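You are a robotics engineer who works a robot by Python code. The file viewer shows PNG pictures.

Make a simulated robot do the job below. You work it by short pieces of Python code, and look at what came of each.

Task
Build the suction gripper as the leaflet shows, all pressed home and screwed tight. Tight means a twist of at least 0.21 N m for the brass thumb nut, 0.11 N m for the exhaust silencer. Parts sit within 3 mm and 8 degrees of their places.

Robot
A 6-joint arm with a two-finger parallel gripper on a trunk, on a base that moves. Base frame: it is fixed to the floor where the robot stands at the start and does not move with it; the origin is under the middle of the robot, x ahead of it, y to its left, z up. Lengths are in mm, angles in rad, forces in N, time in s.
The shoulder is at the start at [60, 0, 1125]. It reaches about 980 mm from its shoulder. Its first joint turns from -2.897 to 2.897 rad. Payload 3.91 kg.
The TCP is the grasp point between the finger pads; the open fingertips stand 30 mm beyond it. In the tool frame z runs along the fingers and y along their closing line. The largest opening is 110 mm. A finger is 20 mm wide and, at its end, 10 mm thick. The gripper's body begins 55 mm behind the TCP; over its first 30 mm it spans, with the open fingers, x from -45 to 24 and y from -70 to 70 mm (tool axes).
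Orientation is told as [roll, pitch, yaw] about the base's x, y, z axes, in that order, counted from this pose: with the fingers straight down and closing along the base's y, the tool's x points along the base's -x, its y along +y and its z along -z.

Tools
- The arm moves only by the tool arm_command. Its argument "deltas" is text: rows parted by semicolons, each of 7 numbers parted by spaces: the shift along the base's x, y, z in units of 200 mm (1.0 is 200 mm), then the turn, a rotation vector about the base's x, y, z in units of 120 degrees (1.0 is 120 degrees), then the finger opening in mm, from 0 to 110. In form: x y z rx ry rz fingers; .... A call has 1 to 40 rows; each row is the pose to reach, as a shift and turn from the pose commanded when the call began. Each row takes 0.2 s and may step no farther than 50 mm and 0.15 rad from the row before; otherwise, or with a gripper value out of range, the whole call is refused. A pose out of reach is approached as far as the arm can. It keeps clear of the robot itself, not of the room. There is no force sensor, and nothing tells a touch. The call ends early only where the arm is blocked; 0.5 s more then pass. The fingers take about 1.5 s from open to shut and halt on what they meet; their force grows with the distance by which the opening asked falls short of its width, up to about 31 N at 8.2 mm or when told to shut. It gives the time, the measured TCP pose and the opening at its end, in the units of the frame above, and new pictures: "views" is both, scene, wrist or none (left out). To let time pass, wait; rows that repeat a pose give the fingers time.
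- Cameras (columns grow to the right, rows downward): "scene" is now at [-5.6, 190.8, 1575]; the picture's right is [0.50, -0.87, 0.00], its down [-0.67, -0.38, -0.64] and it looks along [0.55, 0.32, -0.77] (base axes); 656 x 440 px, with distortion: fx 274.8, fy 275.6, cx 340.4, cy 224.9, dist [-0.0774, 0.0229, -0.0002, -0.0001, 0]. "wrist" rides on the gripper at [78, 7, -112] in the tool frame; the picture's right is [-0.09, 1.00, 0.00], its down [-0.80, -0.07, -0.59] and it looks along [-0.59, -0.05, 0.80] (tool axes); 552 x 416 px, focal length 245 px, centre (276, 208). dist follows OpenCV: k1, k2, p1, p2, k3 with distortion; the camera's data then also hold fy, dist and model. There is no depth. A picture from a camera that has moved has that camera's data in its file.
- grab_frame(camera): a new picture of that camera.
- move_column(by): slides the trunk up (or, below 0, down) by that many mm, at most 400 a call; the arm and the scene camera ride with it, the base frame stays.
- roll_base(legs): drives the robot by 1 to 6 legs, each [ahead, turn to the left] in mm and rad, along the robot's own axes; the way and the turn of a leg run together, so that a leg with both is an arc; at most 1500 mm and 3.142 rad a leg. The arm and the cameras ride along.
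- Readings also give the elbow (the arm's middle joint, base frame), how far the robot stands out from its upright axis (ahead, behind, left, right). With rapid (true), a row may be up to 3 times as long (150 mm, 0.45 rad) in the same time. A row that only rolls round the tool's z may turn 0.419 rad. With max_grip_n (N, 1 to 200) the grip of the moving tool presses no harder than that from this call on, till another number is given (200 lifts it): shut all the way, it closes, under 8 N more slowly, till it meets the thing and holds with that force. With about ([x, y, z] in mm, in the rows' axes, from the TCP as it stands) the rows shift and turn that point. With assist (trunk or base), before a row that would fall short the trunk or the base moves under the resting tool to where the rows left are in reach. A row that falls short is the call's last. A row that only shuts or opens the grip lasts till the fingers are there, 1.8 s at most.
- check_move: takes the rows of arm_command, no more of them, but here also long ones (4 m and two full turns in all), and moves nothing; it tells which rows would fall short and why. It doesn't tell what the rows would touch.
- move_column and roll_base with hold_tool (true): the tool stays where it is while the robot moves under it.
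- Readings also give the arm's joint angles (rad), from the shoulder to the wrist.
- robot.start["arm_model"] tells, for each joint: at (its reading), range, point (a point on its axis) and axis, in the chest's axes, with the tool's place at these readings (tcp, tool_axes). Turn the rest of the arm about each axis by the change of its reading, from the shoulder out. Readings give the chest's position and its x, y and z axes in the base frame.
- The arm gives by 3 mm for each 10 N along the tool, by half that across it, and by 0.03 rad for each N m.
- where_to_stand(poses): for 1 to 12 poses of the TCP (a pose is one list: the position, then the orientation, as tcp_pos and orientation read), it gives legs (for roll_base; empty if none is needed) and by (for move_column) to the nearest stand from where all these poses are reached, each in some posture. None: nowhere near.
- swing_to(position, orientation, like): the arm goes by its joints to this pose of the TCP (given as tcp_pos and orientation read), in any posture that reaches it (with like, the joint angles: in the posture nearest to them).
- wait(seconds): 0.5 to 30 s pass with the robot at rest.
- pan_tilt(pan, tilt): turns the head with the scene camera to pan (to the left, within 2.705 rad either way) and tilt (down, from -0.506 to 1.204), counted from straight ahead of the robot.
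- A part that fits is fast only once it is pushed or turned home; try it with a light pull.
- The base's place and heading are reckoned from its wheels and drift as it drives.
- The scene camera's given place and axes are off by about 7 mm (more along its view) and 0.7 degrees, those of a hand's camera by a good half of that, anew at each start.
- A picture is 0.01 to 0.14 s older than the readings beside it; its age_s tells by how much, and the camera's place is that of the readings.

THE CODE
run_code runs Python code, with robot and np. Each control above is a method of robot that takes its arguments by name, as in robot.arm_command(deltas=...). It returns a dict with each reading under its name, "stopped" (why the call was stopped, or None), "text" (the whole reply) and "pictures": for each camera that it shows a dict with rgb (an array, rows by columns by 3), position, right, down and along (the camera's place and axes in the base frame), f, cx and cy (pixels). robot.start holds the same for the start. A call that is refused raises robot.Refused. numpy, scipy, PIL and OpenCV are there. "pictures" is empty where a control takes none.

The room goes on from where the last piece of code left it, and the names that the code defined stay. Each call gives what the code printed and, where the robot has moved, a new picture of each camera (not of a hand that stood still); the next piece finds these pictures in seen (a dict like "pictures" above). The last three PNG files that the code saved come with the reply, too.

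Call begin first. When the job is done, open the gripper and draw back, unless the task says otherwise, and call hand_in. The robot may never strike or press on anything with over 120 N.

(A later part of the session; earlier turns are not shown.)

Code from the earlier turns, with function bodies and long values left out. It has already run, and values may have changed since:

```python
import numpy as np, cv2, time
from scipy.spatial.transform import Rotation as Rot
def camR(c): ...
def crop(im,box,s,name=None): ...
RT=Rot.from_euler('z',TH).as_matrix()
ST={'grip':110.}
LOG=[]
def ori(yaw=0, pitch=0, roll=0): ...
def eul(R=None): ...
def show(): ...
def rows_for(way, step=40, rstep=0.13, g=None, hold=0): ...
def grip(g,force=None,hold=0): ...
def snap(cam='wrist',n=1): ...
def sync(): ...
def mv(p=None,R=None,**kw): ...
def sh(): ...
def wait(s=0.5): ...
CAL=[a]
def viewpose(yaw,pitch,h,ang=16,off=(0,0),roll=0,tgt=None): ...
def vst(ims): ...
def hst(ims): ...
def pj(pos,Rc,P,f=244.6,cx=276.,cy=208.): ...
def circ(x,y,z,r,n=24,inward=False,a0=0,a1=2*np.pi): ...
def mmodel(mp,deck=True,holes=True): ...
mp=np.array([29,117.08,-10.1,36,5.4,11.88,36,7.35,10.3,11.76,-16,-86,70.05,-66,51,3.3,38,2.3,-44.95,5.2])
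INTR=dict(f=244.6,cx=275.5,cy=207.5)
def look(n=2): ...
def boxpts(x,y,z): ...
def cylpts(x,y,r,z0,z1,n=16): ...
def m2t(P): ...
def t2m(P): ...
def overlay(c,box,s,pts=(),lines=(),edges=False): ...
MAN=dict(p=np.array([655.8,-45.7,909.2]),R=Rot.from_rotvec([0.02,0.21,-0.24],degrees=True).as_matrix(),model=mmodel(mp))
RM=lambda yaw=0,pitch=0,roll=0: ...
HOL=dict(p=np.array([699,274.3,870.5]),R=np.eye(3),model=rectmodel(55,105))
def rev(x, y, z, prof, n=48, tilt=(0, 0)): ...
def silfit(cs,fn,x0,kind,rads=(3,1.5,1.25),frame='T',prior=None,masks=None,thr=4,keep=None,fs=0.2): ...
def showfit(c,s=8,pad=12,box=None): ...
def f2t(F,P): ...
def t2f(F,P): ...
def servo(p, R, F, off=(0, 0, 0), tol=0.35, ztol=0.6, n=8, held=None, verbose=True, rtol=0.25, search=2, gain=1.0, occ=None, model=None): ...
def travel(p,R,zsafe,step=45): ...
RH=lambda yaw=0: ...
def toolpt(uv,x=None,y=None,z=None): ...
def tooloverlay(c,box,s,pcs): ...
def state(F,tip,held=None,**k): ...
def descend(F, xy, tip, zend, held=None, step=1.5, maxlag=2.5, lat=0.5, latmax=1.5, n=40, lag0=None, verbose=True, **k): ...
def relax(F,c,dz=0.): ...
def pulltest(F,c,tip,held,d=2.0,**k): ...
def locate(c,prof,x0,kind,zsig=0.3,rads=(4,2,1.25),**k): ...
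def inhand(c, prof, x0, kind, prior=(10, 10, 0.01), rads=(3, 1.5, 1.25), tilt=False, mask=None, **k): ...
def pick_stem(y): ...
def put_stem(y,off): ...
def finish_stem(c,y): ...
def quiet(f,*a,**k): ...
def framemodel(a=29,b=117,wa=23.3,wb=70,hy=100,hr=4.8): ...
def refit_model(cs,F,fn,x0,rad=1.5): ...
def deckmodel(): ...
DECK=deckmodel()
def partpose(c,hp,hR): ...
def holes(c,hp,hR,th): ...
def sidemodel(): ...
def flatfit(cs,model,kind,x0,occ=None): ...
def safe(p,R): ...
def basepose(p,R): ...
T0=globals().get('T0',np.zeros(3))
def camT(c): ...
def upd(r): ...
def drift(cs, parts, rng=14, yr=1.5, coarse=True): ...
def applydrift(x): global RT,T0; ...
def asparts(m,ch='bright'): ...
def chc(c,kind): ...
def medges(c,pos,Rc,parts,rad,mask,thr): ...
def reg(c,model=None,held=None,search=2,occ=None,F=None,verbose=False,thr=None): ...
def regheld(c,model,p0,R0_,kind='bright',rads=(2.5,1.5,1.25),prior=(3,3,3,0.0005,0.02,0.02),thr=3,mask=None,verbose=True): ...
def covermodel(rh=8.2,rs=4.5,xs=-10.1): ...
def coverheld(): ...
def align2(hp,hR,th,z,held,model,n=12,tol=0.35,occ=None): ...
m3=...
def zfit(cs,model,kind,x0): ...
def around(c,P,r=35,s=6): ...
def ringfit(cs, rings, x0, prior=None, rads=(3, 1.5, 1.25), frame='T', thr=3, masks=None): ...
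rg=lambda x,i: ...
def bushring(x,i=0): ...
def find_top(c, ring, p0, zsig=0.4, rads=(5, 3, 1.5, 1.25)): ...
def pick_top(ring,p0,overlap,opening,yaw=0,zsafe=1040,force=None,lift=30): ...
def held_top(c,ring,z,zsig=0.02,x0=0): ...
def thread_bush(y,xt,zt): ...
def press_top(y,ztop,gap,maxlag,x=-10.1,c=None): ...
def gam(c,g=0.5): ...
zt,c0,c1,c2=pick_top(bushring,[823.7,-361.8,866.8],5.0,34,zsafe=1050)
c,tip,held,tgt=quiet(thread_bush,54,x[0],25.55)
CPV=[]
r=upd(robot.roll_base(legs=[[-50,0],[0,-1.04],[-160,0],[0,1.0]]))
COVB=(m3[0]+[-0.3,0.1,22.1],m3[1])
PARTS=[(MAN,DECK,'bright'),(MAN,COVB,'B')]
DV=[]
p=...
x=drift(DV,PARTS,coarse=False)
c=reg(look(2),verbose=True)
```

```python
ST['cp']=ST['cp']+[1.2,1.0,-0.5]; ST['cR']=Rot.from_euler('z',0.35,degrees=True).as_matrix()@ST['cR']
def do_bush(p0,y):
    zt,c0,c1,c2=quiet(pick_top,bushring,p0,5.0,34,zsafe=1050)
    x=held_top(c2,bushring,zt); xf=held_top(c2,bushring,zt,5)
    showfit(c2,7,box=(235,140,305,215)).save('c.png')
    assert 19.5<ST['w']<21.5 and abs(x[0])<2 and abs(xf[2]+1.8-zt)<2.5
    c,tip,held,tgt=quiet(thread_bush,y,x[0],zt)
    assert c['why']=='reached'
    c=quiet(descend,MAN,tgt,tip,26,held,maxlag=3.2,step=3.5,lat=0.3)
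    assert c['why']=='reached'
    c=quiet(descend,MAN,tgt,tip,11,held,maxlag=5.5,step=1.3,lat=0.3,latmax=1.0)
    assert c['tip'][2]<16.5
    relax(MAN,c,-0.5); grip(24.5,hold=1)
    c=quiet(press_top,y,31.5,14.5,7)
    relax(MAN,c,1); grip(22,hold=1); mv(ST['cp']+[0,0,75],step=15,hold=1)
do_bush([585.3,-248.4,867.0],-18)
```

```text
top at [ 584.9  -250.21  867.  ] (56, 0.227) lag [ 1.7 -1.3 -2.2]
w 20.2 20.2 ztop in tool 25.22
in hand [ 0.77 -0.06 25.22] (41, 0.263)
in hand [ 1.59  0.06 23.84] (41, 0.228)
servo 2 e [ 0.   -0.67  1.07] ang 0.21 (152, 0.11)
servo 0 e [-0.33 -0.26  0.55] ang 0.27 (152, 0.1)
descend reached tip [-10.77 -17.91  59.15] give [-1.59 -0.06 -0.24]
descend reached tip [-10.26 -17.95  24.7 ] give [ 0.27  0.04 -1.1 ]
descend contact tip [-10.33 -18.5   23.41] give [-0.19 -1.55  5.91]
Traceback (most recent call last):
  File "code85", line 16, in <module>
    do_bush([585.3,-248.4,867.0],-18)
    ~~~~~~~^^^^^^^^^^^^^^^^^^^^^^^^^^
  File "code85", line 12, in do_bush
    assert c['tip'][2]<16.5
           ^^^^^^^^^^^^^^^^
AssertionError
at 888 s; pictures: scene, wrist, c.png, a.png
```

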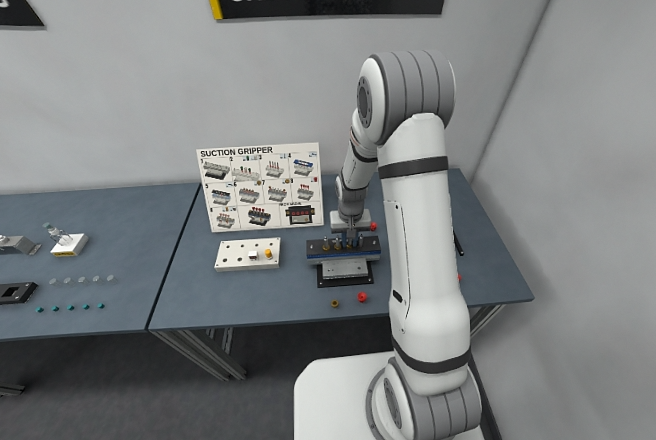

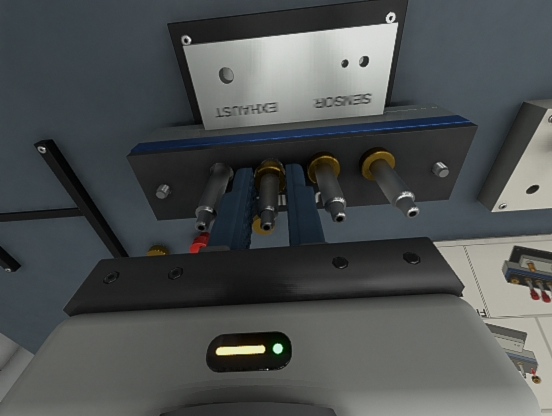

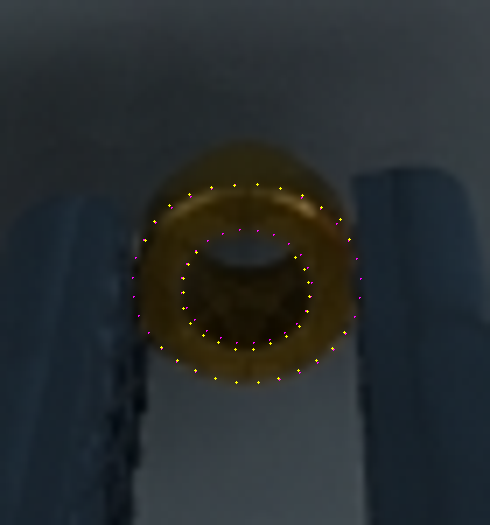

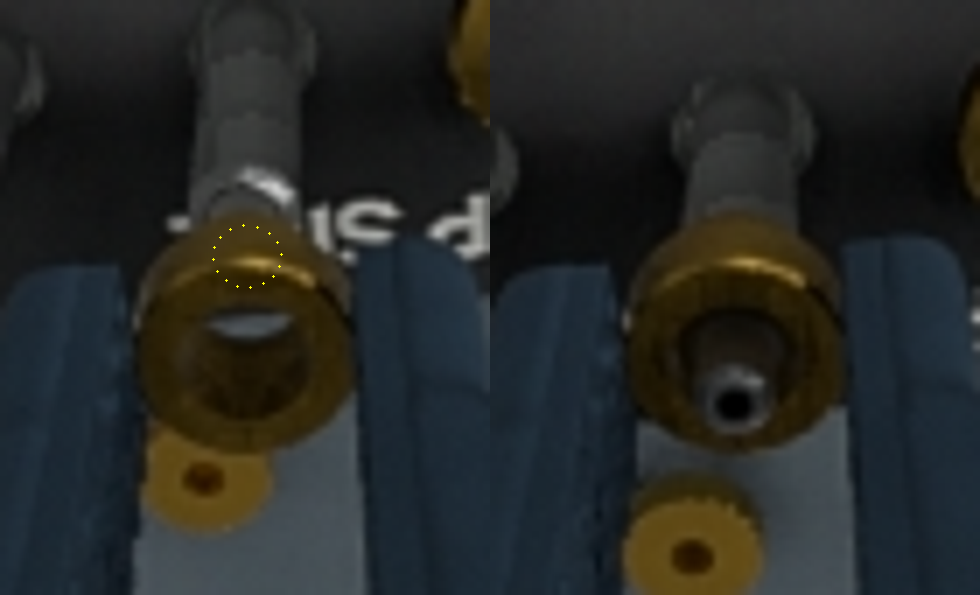

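```python
def retry_insert(tgt,tip,held,zrim,zend,maxlag=2.5,offs=((0,0),(0,0),(.6,0),(-.6,0),(0,.6),(0,-.6),(1,1),(-1,1),(1,-1),(-1,-1)),lift=1.8,R=None,**k):
    for o in offs:
        c=state(MAN,tip,held,**k); t=np.array(tgt,float)+[o[0],o[1],0]
        d=np.r_[(t[:2]-c['tip'][:2])*0.5,0]+[0,0,c['lag'][2]+zrim+lift-c['tip'][2]]
        mv(ST['cp']+MAN['R']@d,step=4,hold=2)
        c=servo(m2t(np.r_[t[:2],zrim+lift]),ST['cR'] if R is None else R,MAN,off=tip,held=held,ztol=1,tol=0.35,gain=0.7,n=6,rtol=1,**k)
        c=descend(MAN,t,tip,zend,held,maxlag=maxlag,step=1.1,lat=0.3,latmax=1.0,**k)
        if c['tip'][2]<zrim-1.5: return c
    raise RuntimeError('not in')
tip=np.array([0.1,0,42.9]); tgt=np.array([-10.1,-17.9,0]); held=[cylpts(0,0,12,24,44)]
c=quiet(retry_insert,tgt,tip,held,22.25,18)
c=descend(MAN,tgt,tip,11,held,maxlag=5.5,step=1.3,lat=0.3,latmax=1.0,lag0=c['lag0'])
```

```text
servo 5 e [-0.09 -0.29 -0.1 ] ang 0.32 (152, 0.105)
descend reached tip [-10.49 -18.17  16.74] give [-0.46 -0.03  0.29]
  tip [-10.49 -18.17  16.74] give [-0.46 -0.03  0.29] w 20.1 152
  tip [-10.57 -18.6   16.48] give [-0.66 -0.54  1.33] w 20.1 152
  tip [-10.6  -18.36  14.89] give [-0.83 -0.52  1.04] w 20.1 152
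  tip [-10.59 -18.36  14.85] give [-0.96 -0.65  2.3 ] w 20.1 152
  tip [-10.59 -18.36  14.85] give [-1.11 -0.79  3.6 ] w 20.1 152
  tip [-10.62 -18.34  14.92] give [-1.29 -0.91  4.97] w 20.1 152
  tip [-10.63 -18.33  14.95] give [-1.45 -1.03  6.13] w 20.1 152
descend contact tip [-10.63 -18.33  14.95] give [-1.45 -1.03  6.13]
at 902 s; pictures: scene, wrist
```

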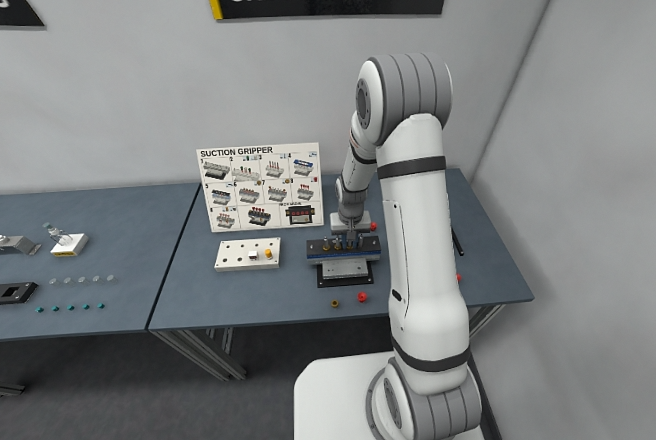

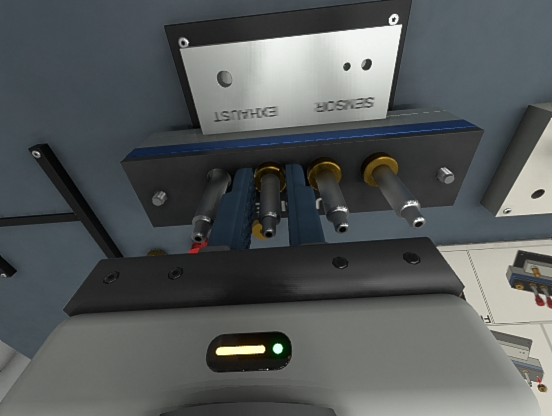

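```python
relax(MAN,c,-0.5); grip(24.5,hold=1)
c=quiet(press_top,-18,31.5,14.5,7)
relax(MAN,c,1); grip(22,hold=1); mv(ST['cp']+[0,0,75],step=15,hold=1)
zt,c0,c1,c2=quiet(pick_top,bushring,[493.1,-5.6,866.3],5.0,34,zsafe=1050)
x=held_top(c2,bushring,zt); xf=held_top(c2,bushring,zt,5)
assert 19.5<ST['w']<21.5 and abs(x[0])<2 and abs(xf[2]+2.2-zt)<2.5
zt=(zt+xf[2]+2.3)/2; x=held_top(c2,bushring,zt)
c,tip,held,tgt=quiet(thread_bush,-54,x[0],zt)
assert c['why']=='reached'
c=quiet(descend,MAN,tgt,tip,26,held,maxlag=3.2,step=3.5,lat=0.3)
assert c['why']=='reached'
tgt=tgt+[-0.3,-0.1,0]
c=quiet(retry_insert,tgt,tip,held,22.6,18)
c=quiet(descend,MAN,tgt,tip,11,held,maxlag=5.5,step=1.3,lat=0.3,latmax=1.0,lag0=c['lag0'])
```

```text
servo 2 e [0.   0.38 0.33] ang 0.2 (152, 0.112)
descend contact tip [-10.49 -18.7   31.03] give [-0.6  -0.35  7.25]
top at [493.97  -5.31 866.3 ] (56, 0.25) lag [ 0.8 -1.6  2.8]
w 20.4 20.4 ztop in tool 23.89
in hand [ 1.12 -0.21 23.89] (39, 0.323)
in hand [ 1.96 -0.1  22.55] (39, 0.34)
in hand [ 0.81 -0.24 24.37] (39, 0.328)
servo 1 e [-0.4  -0.61  0.02] ang 0.09 (151, 0.127)
servo 1 e [-0.03 -0.16  0.12] ang 0.12 (151, 0.098)
descend reached tip [ -9.18 -54.57  58.8 ] give [ 1.15 -0.89 -0.17]
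descend reached tip [ -9.78 -53.77  25.28] give [-0.09  0.97 -0.81]
servo 6 e [-0.12  0.34 -0.44] ang 0.13 (152, 0.107)
descend contact tip [-10.93 -54.19  21.91] give [-1.03 -0.08  2.57]
servo: arm does not follow, contact? [-3.25  0.84  1.89]
servo 4 e [ 0.45 -0.13 -0.47] ang 0.12 (152, 0.094)
descend reached tip [-10.46 -54.48  16.78] give [ 0.58 -0.29 -0.06]
descend contact tip [-10.34 -54.29  14.63] give [ 0.83 -0.59  5.59]
at 973 s; pictures: scene, wrist, a.png
```

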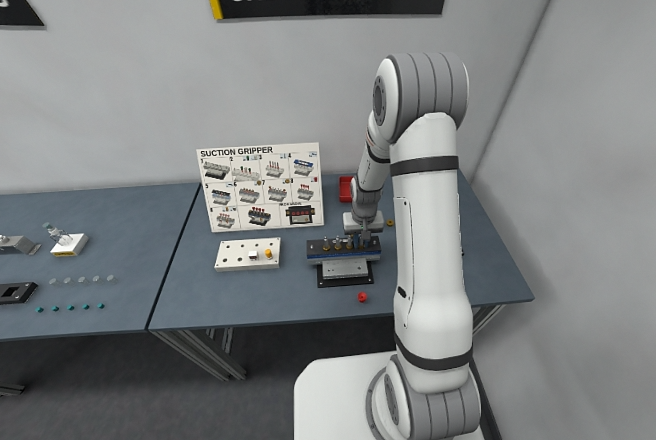

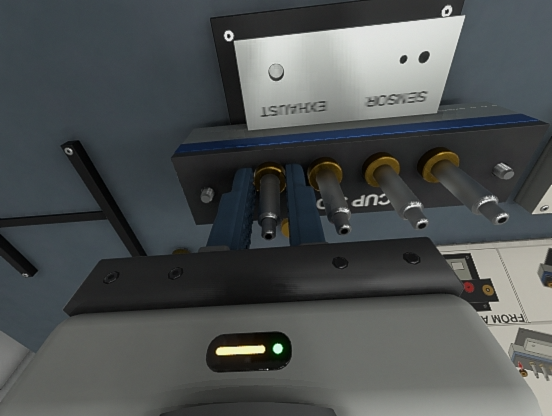

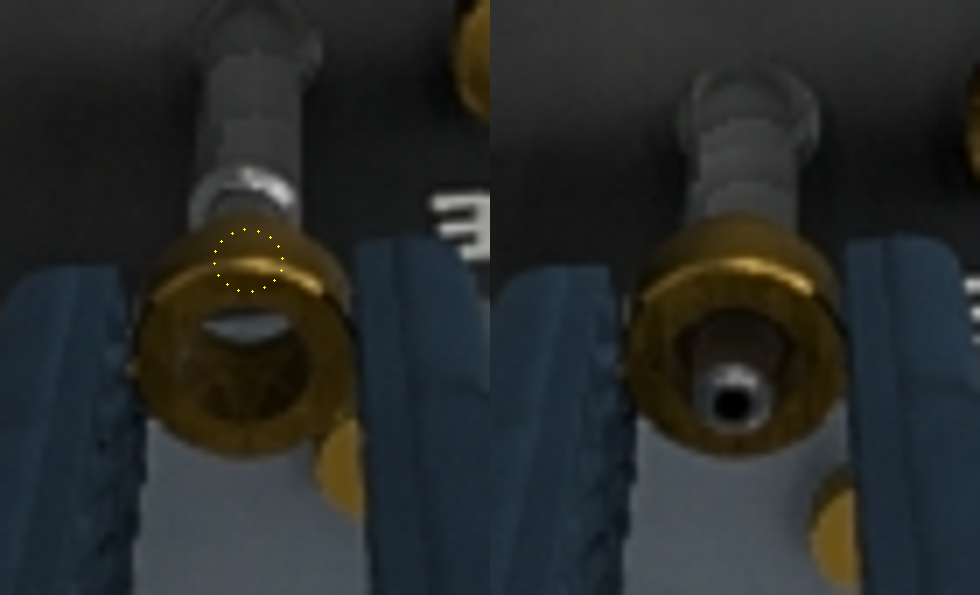

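```python
relax(MAN,c,-0.5); grip(24.5,hold=1)
c=quiet(press_top,-54,31.5,14.5,7)
relax(MAN,c,1); grip(22,hold=1); mv(ST['cp']+[0,0,75],step=15,hold=1); grip(60)
cs=[reg(CAL[i],occ=[],model=mmodel(mp)) for i in (0,1,3,4,5,8,9,10,11)]
rg=lambda x,i:[(*circ(x[0],x[1],x[2],x[3],32,True),'brass'),(*circ(x[0],x[1],x[2],x[4],16),'bright')]
x,q=ringfit(cs,rg,[758.9,-86.8,863,13.5,3.7],rads=(3,2,1.5,1.25)); print(x,q); nA=x.copy()
im1=hst([showfit(c,5,6) for c in cs])
x,q=silfit(cs,lambda x:rev(nA[0],nA[1],nA[2],[[(x[0],0),(x[0],-x[1])]]),[13.7,11],'brass',thr=2); print(x,q)
NV=[]
for i,args in enumerate([(-70,35,190,16),(-70,5,180,5)]):
    p,R=viewpose(*args,tgt=[800.8,-237.9,858]); print(p)
    try: safe(p,R)
    except Exception as e: print(e); continue
    if not NV: travel(p,R,1060)
    else: mv(p,R,hold=1)
    wait(); NV.append(look(6))
vst([im1,hst([around(gam(c,0.6),[800.8,-237.9,858],32,10) for c in NV])]).save('a.png')
```

```text
servo 1 e [-0.08  0.52  0.59] ang 0.34 (152, 0.091)
descend contact tip [-10.65 -54.63  31.06] give [-0.8  -0.24  7.66]
[759.494 -86.424 862.945  13.615   4.118] (432, 0.134)
[13.555  0.871] (425, 0.09)
[ 787.545 -221.948  930.565]
[ 813.446 -293.112  930.49 ]
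at 994 s; pictures: scene, wrist, a.png
```

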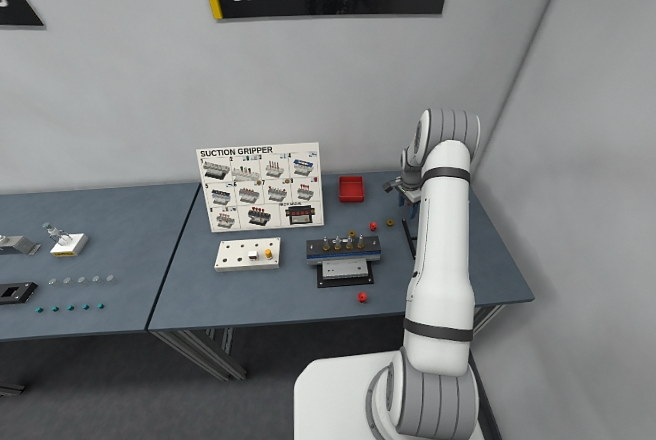

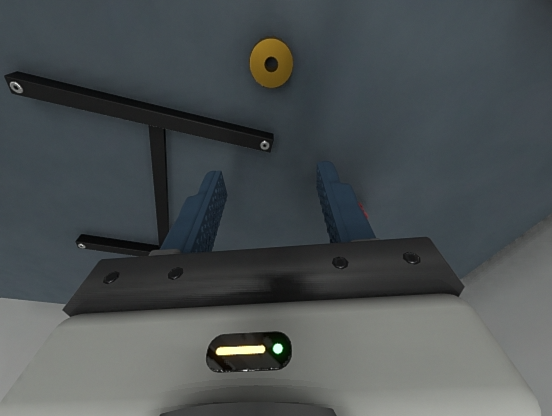

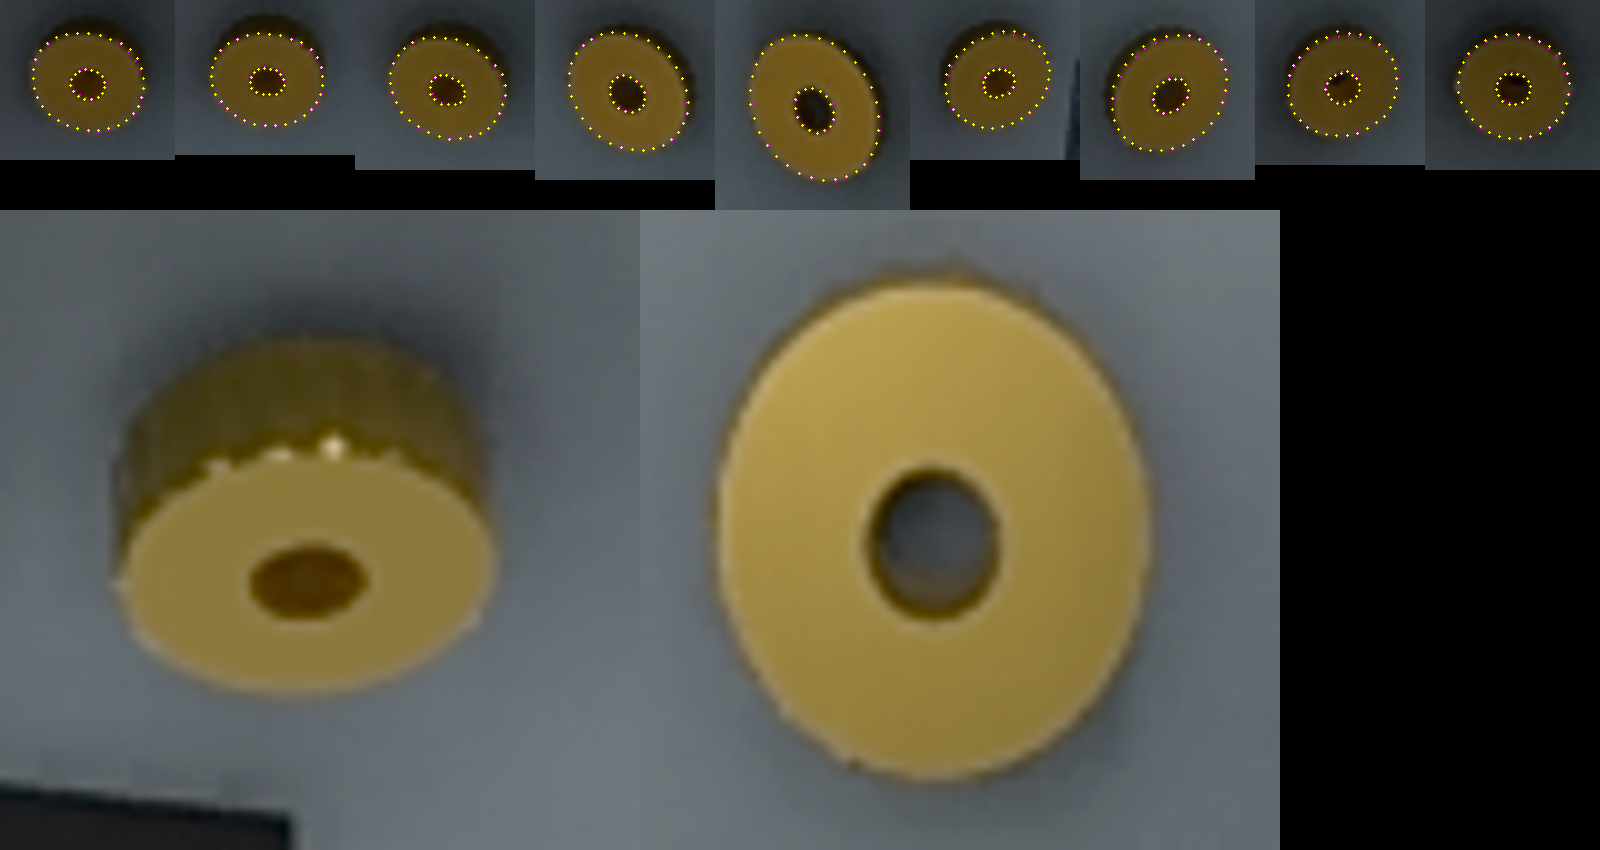

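```python
def nutring(x,i=0): return [(*circ(x[0],x[1],x[2],13.62,40,True),'brass'),(*circ(x[0],x[1],x[2],4.12,20),'bright')]
mv([810,-250,960],ori(0),hold=0)
zt,c0,c1,c2=quiet(pick_top,nutring,[800.8,-237.9,862.9],8.5,40,zsafe=950)
x=held_top(c2,nutring,zt); xf=held_top(c2,nutring,zt,5)
showfit(c2,7,box=(235,140,305,215)).save('a.png')
assert 26<ST['w']<29
MAN['occ']=[boxpts((-29.5,29.5),(-117,117),(0,22.5))]
tp=np.array([0,0,0.]); held=[cylpts(0,0,15,zt-1,zt+13)]
def touch_bottom(xy,zsurf,zb0,held,R=None):
    R=RM() if R is None else R; tp=np.zeros(3)
    travel(m2t([xy[0],xy[1],zsurf+zb0+9]),R,1055)
    c=servo(m2t([xy[0],xy[1],zsurf+zb0+4.5]),R,MAN,off=tp,held=held,search=4,tol=1,ztol=1)
    c=descend(MAN,xy,tp,zsurf+zb0-5,held,maxlag=2.4,lat=0,step=1.3); zb=c['tip'][2]-zsurf; assert c['why']=='contact'
    relax(MAN,c,2); print('bottom in tool',round(zb,2)); return zb
zb=quiet(touch_bottom,[14,-78],22.25,zt+12,held)
```

```text
top at [ 800.19 -238.29  862.9 ] (60, 0.113) lag [-1.8 -1.7  5.2]
w 26.3 0.0 ztop in tool 21.18
in hand [ 0.    0.   21.18] (0, 9)
in hand [ 0.    0.   21.18] (0, 9)
Traceback (most recent call last):
  File "code89", line 6, in <module>
    assert 26<ST['w']<29
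           ^^^^^^^^^^^^^
AssertionError
at 1006 s; pictures: scene, wrist, a.png
```

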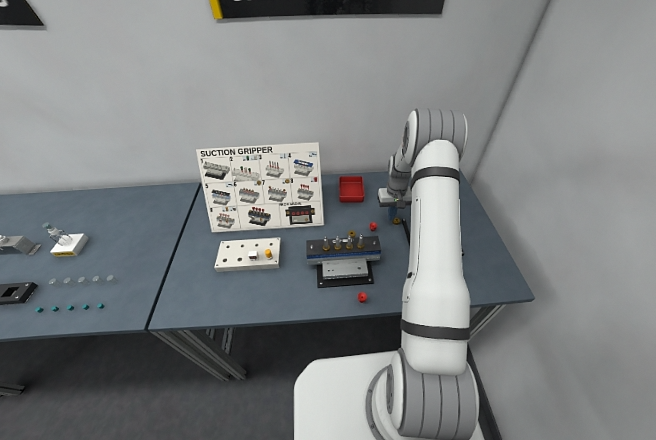

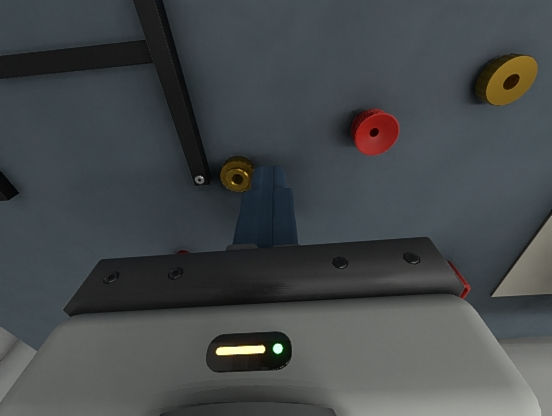

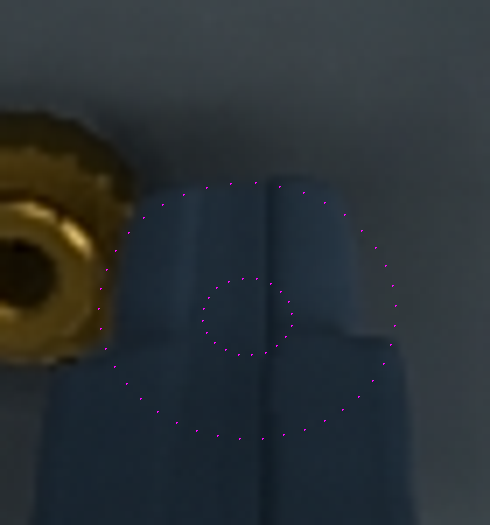

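```python
print(c0['vp'],c1['vp'],c2['vp'],eul(c1['vR']))
hst([crop(gam(k,0.6),(215,130,325,220),6.5) for k in (c0,c1)]).save('a.png')
mv(ST['cp']+[0,0,35],hold=1); grip(60)
UV=[]
for i,args in enumerate([(0,0,180,5),(-30,25,185,18),(-70,40,190,20),(-110,40,190,20)]):
    p,R=viewpose(*args,tgt=[800,-264,858]); print(p,(p+R@[0,0,30])[2])
    try: safe(p,R)
    except Exception as e: print(e); continue
    mv(p,R,hold=1); wait(); UV.append(look(6))
hst([around(gam(c,0.6),[800,-264,858],30,6.5) for c in UV]).save('b.png')
```

```text
[ 800.653 -238.82   883.855] [ 800.476 -238.099  884.303] [ 800.452 -236.732  913.455] [-0.181 -0.05  -0.035]
[ 862.312 -271.     925.315] 895.3150456565143
[ 789.447 -265.99   924.758] 897.5689534561168
[ 782.203 -235.571  917.34 ] 894.3591226326552
[ 804.641 -230.783  917.34 ] 894.3591226326552
at 1016 s; pictures: scene, wrist, a.png, b.png
```

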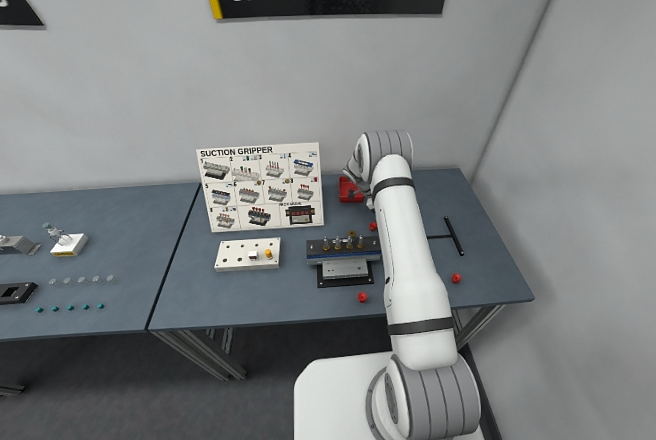

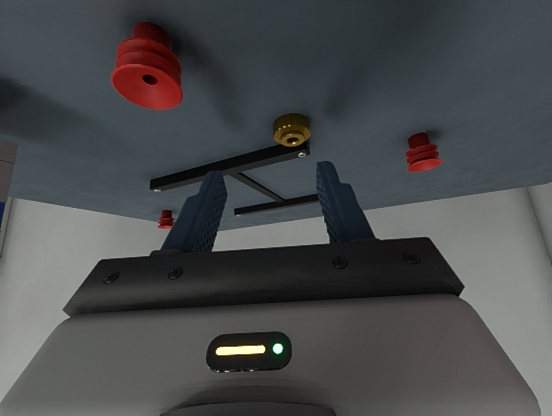

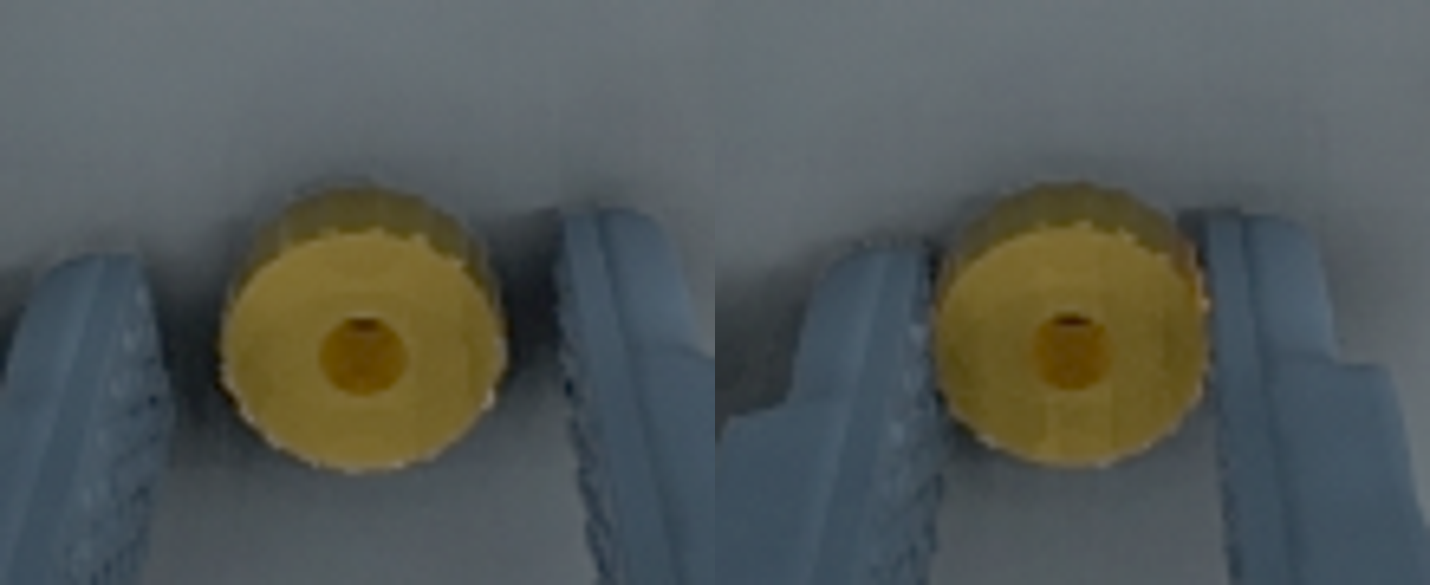

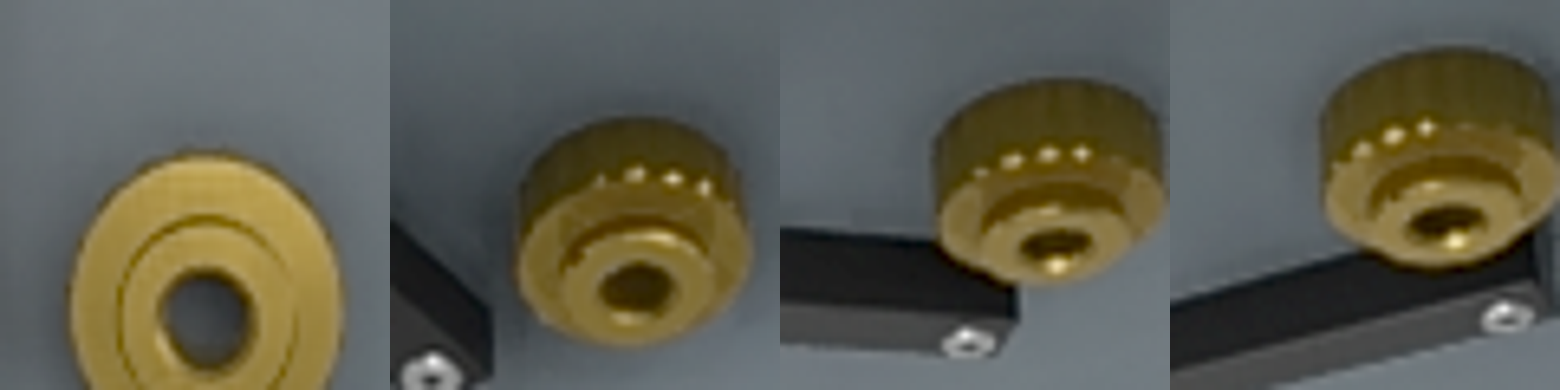

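```python
def flipring(x,i=0): return [(*circ(x[0],x[1],x[2],4.4,20),'bright'),(*circ(x[0],x[1],x[2]-3,13.6,40,True),'brass')]
p,q=find_top(UV[0],flipring,[796,-264,863]); print(p,q)
x,q=ringfit(UV,lambda x,i:[(*circ(x[0],x[1],x[2],x[5],20),'bright'),(*circ(x[0],x[1],x[3],13.6,40,True),'brass'),(*circ(x[0],x[1],x[2],x[4],30,True),'brass')],[p[0],p[1],863,860,8.2,4.4],prior=[5,5,3,3,1,1]); print(x,q)
hst([showfit(c,7) for c in UV]).save('a.png')
def chain(way):
    w=[(np.array(p,float)-ST['cp'],Rot.from_matrix(R@ST['cR'].T).as_rotvec()) for p,R in way]
    rows=rows_for(w,300,0.6); return robot.check_move(deltas='; '.join(rows))['text'][:200]
def npose(cn,yaw,pitch,g,up=0): R=ori(yaw,pitch); return np.array(cn,float)+[0,0,up]-R@np.array(g,float),R
N0=np.array([x[0],x[1],855.])
for place in ([540,280,863.6],[530,200,863.6]):
  for yaw in (-90,-45,0,45,90):
    way=[npose(N0,-90,35,[3,0,26],40),npose(N0,-90,0,[3,0,26],200),npose(place,yaw,0,[3,0,26],200),npose(place,yaw,-55,[3,0,26],50),npose(place,yaw,-55,[3,0,26]),npose(place,yaw,42,[0,0,25]),npose(place,yaw,-48,[0,0,25])]
    print(place,yaw,chain(way))
```

```text
[ 805.149 -263.498  863.   ] (18, 0.312)
[ 805.596 -263.341  863.688  859.309    9.255    4.767] (97, 0.336)
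[540, 280, 863.6] -90 every row is in reach
[540, 280, 863.6] -45 every row is in reach
[540, 280, 863.6] 0 every row is in reach
[540, 280, 863.6] 45 would fall short: row 13, 14, 15, 16 (row 13: the arm can't take that pose from this posture; short by 11.0 mm and 0.593 rad; another posture of the arm reaches the last pose; with assist the robot lo
[540, 280, 863.6] 90 would fall short: row 9, 10, 11, 12, 13, 14, 15, 16, 17, 18 (row 9: joint 6 at its end (1 is at the shoulder); short by 47.0 mm and 2.618 rad; another posture of the arm reaches the last pose; with as
[530, 200, 863.6] -90 every row is in reach
[530, 200, 863.6] -45 every row is in reach
[530, 200, 863.6] 0 would fall short: row 12 (row 12: joint 6 at its end (1 is at the shoulder); short by 3.0 mm and 0.122 rad; another posture of the arm reaches the last pose; with assist the robot looks for a place fr
[530, 200, 863.6] 45 every row is in reach
[530, 200, 863.6] 90 would fall short: row 9, 10, 11, 12, 13, 14, 15, 16, 17, 18 (row 9: joint 6 at its end (1 is at the shoulder); short by 41.0 mm and 2.566 rad; another posture of the arm reaches the last pose; with as
at 1016 s; pictures: scene, wrist, a.png
```

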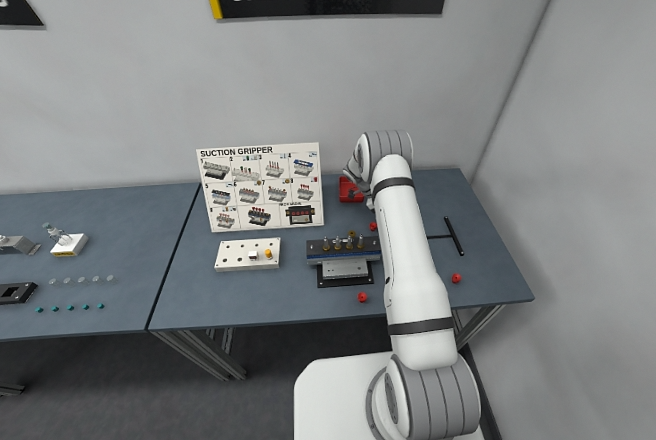

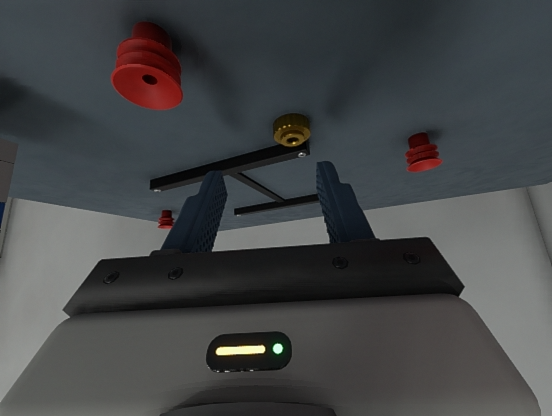

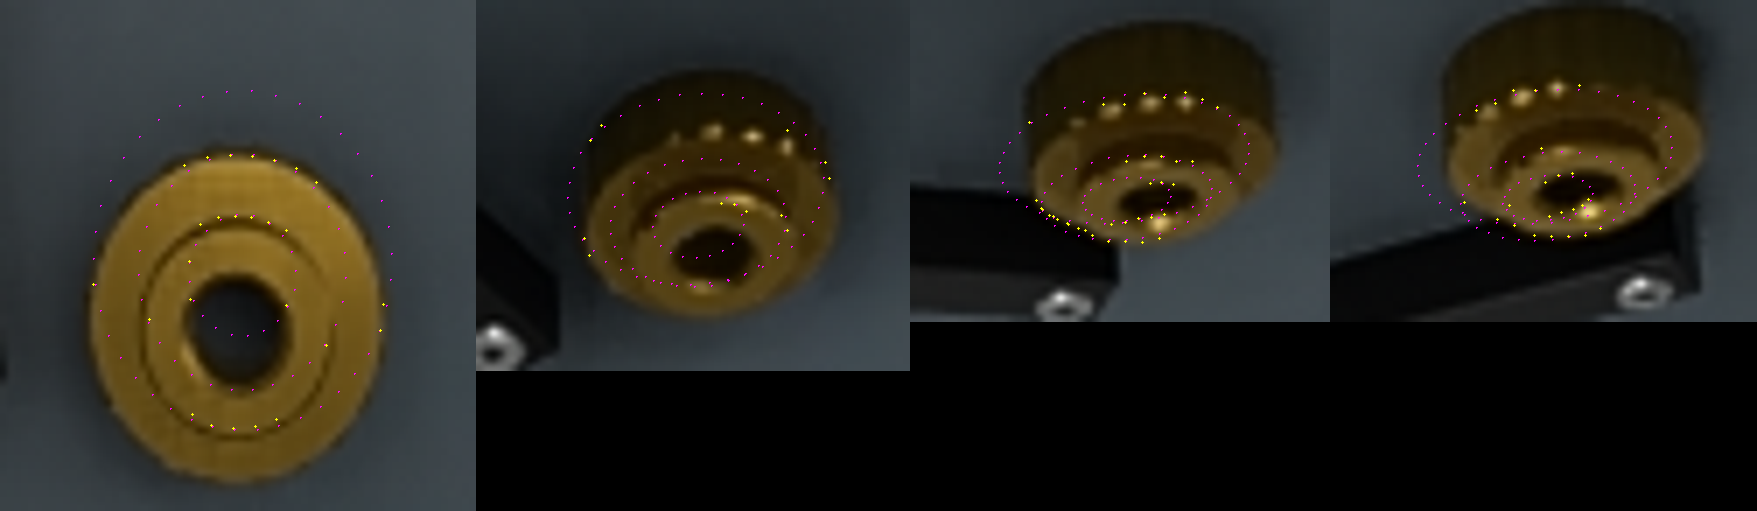

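```python
p,q=find_top(UV[0],flipring,[810,-264,863]); print(p,q)
x,q=ringfit(UV,lambda x,i:[(*circ(x[0],x[1],x[2],x[4],20),'bright'),(*circ(x[0],x[1],x[3],13.6,40,True),'brass')],[p[0],p[1],863,860,4.4],prior=[5,5,3,3,1]); print(x,q)
nf=x.copy()
ims=[]
for c in UV:
    u=pj(c['position'],camR(c),np.array([x[0],x[1],858]),**INTR).round().astype(int)
    ims.append(overlay(gam(c,0.6),(u[0]-26,u[1]-28,u[0]+26,u[1]+28),7,pts=[circ(x[0],x[1],x[3],13.6,30)[0],circ(x[0],x[1],850,13.6,30)[0],circ(x[0],x[1],x[2],8.3,24)[0]]))
hst(ims).save('a.png')
```

```text
[ 810.089 -264.322  862.999] (57, 0.166)
[ 809.847 -264.258  863.379  860.422    4.505] (195, 0.254)
at 1016 s; pictures: a.png
```

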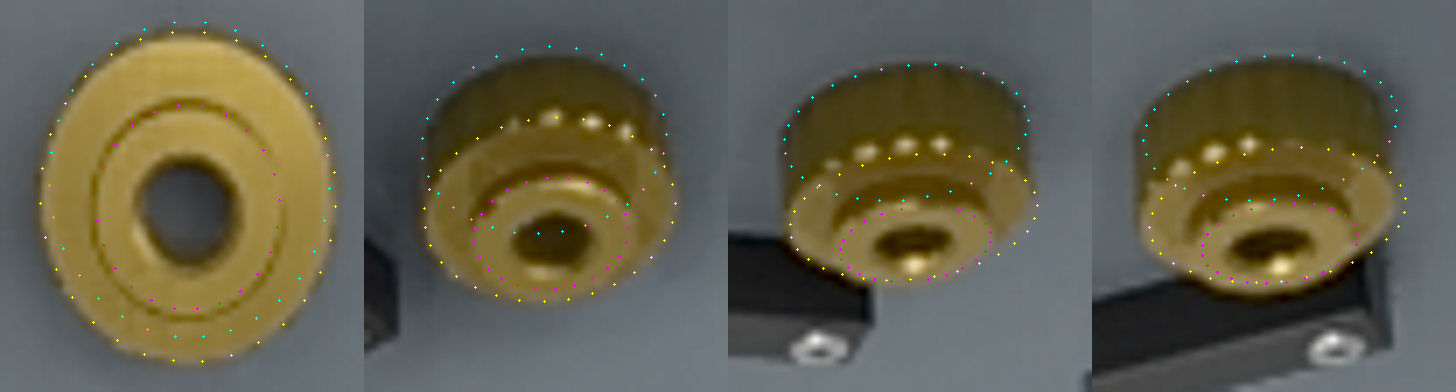

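```python
def gpt(pitch,up,fwd):
    s,c_=np.sin(np.radians(pitch)),np.cos(np.radians(pitch)); return np.array([10-up*s-fwd*c_,0,30-up*c_+fwd*s])
g1=gpt(38,3.6,2.0); print(g1)
N0=np.array([809.9,-264.3,855.3])
grip(42)
p,R=npose(N0,-90,38,g1,45); safe(p,R); mv(p,R,hold=1)
p,R=npose(N0,-90,38,g1,14); mv(p,R,step=12,hold=2)
def nutfix(c):
    return find_top(c,flipring,[N0[0],N0[1],863.3])
for up in (14,5,1,0,0,0):
    c=look(2); pn,q=nutfix(c); e=np.r_[pn[:2],855.3+up]-(c['vp']+c['vR']@g1); print(up,pn.round(2),q,'e',e.round(2),'lag',(c['vp']-c['cp']).round(1))
    if up==0 and np.abs(e).max()<0.7: break
    assert q[0]>20 and np.abs(e[:2]).max()<6
    mv(ST['cp']+e*(0.7 if np.abs(e).max()<2 else 0.9),step=5,hold=2)
c0=look(3); crop(gam(c0,0.6),(200,110,340,230),8,'a.png')
```

```text
[ 6.208  0.    28.394]
14 [ 809.48 -263.61  863.3 ] (46, 0.296) e [ 2.25  0.8  -1.29] lag [-2.6 -0.2  1.3]
5 [ 808.94 -261.16  863.3 ] (44, 0.302) e [-0.09  1.28 -8.14] lag [-2.8  1.   0.3]
1 [ 809.19 -262.2   863.3 ] (44, 0.207) e [-0.51 -0.7  -6.27] lag [-2.1  0.8  1.8]
0 [ 808.65 -263.47  863.3 ] (44, 0.265) e [-0.69 -1.11 -1.22] lag [-2.   0.6  1.4]
0 [ 809.7  -262.86  863.3 ] (42, 0.276) e [-0.67  0.24 -0.19] lag [-0.4  0.7  1.2]
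at 1022 s; pictures: scene, wrist, a.png
```

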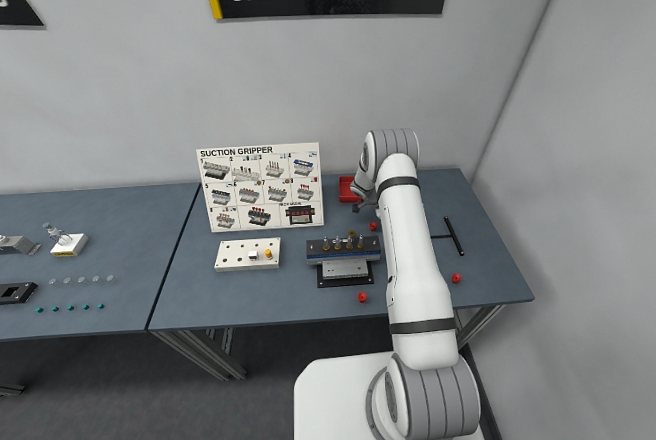

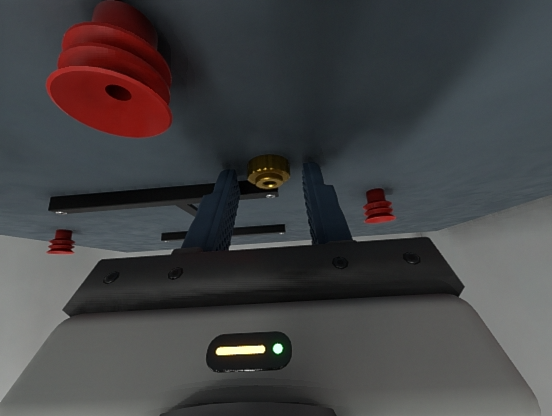

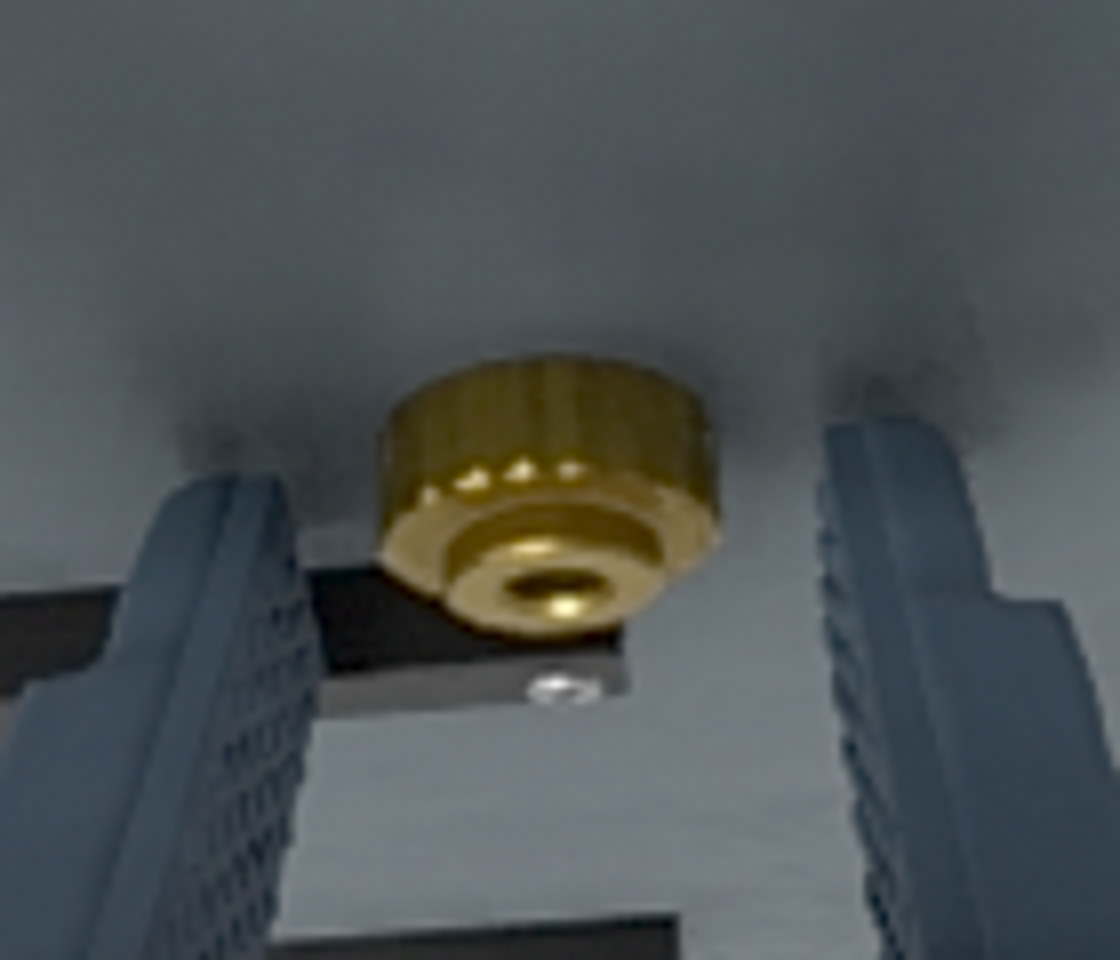

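```python
def blob(c,kind,box=(235,135,305,225),thr=10):
    g=chc(c,kind)[box[1]:box[3],box[0]:box[2]]; m=g>thr; ys,xs=np.nonzero(m)
    return np.array([xs.mean()+box[0],ys.mean()+box[1],m.sum()]) if len(xs) else np.zeros(3)
def careful_lift(kind,total=30,steps=(3,5),thr=10,tolpx=1.3):
    ca=look(2); b0=blob(ca,kind,thr=thr); w0=ST['w']; done=0
    for s in list(steps)+[total-sum(steps)]:
        mv(ST['cp']+[0,0,s],step=2 if s<6 else 6,hold=2); done+=s; cb=look(2); b=blob(cb,kind,thr=thr)
        print('lift',done,'blob shift',(b-b0).round(1),'w',w0,ST['w'],'lag',(cb['vp']-cb['cp']).round(1))
        if np.hypot(*(b-b0)[:2])>tolpx or abs(ST['w']-w0)>1: raise RuntimeError('part moved in the hand')
    return ca,cb
mv(ST['cp']+[-0.3,-1.5,0],hold=2)
grip(0,hold=3); print(ST['w'])
try: c1,c2=careful_lift('brass',40,thr=5)
finally: hst([crop(gam(k,0.6),(215,130,325,220),6.5) for k in (LOG[-4],LOG[-1])]).save('a.png')
```

```text
26.8
lift 3 blob shift [-0.  -0.3 20. ] w 26.8 26.8 lag [-1.9 -0.9  1.3]
lift 8 blob shift [ 0.  -0.7 14. ] w 26.8 26.8 lag [-3.   0.3  1.3]
lift 40 blob shift [  0.3  -0.6 -18. ] w 26.8 26.8 lag [-2.7  1.2  0.7]
at 1028 s; pictures: scene, wrist, a.png
```

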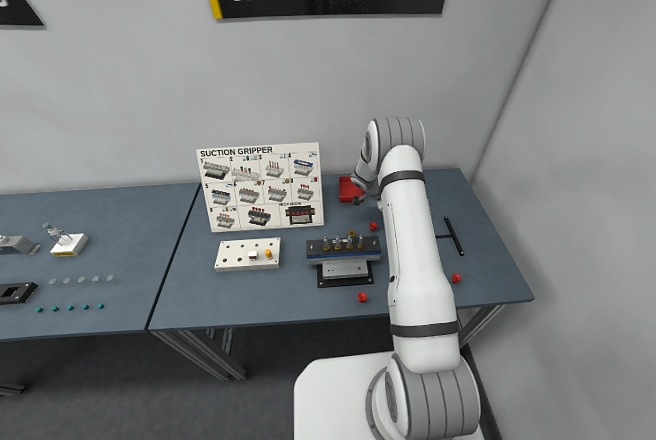

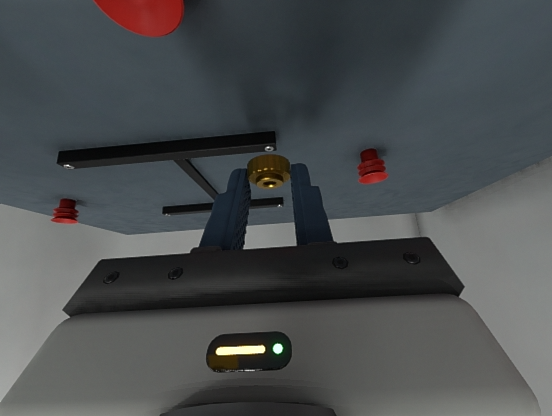

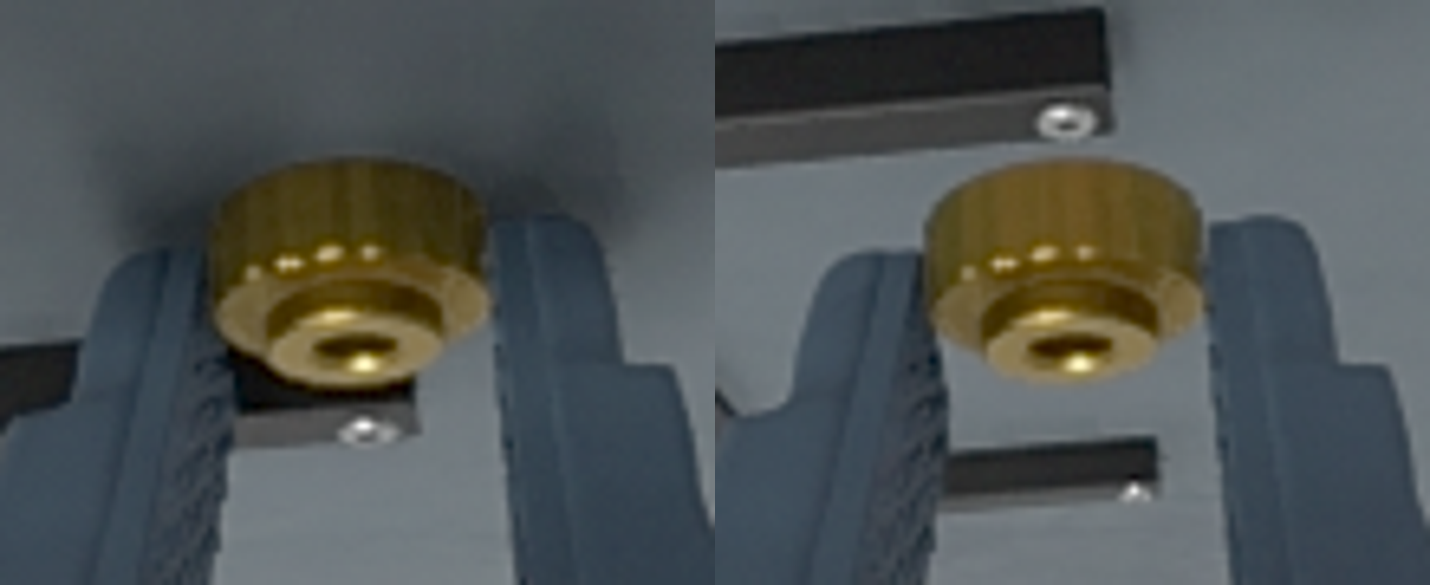

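```python
b0=blob(c2,'brass',thr=5)
def check_held(kind='brass',thr=5,tol=2.5):
    k=look(1); b=blob(k,kind,thr=thr); print('held?',(b-b0).round(1),ST['w'])
    if np.hypot(*(b-b0)[:2])>tol or ST['w']<5: raise RuntimeError('moved in hand')
PL=np.array([540,280,864.0])
mv(*npose([800,-255,940],-90,20,g1),step=20); mv(*npose([770,-200,1030],-90,0,g1),step=25); check_held()
mv(*npose([540,280,1030],-90,0,g1),step=25); 
p,R=npose(PL,-90,-52,g1,60); safe(p,R); mv(p,R,step=15,rstep=0.09,hold=1); check_held(tol=4)
mv(*npose(PL,-90,-52,g1,15),step=12,hold=2); sh()
sc=snap('scene',3); crop(sc,(180,200,380,330),6,'a.png')
```

```text
held? [-0.1 -0.5 33. ] 26.8
held? [ -0.1  -1.3 -17. ] 26.8
t 1040.9 p [537.9 253.7 892.4] ypr [-90.32 -51.8   -0.06] w 26.8 err [-2.08 -0.07  0.79 -0.2   0.04 -0.28]
at 1041 s; pictures: scene, wrist, a.png
```

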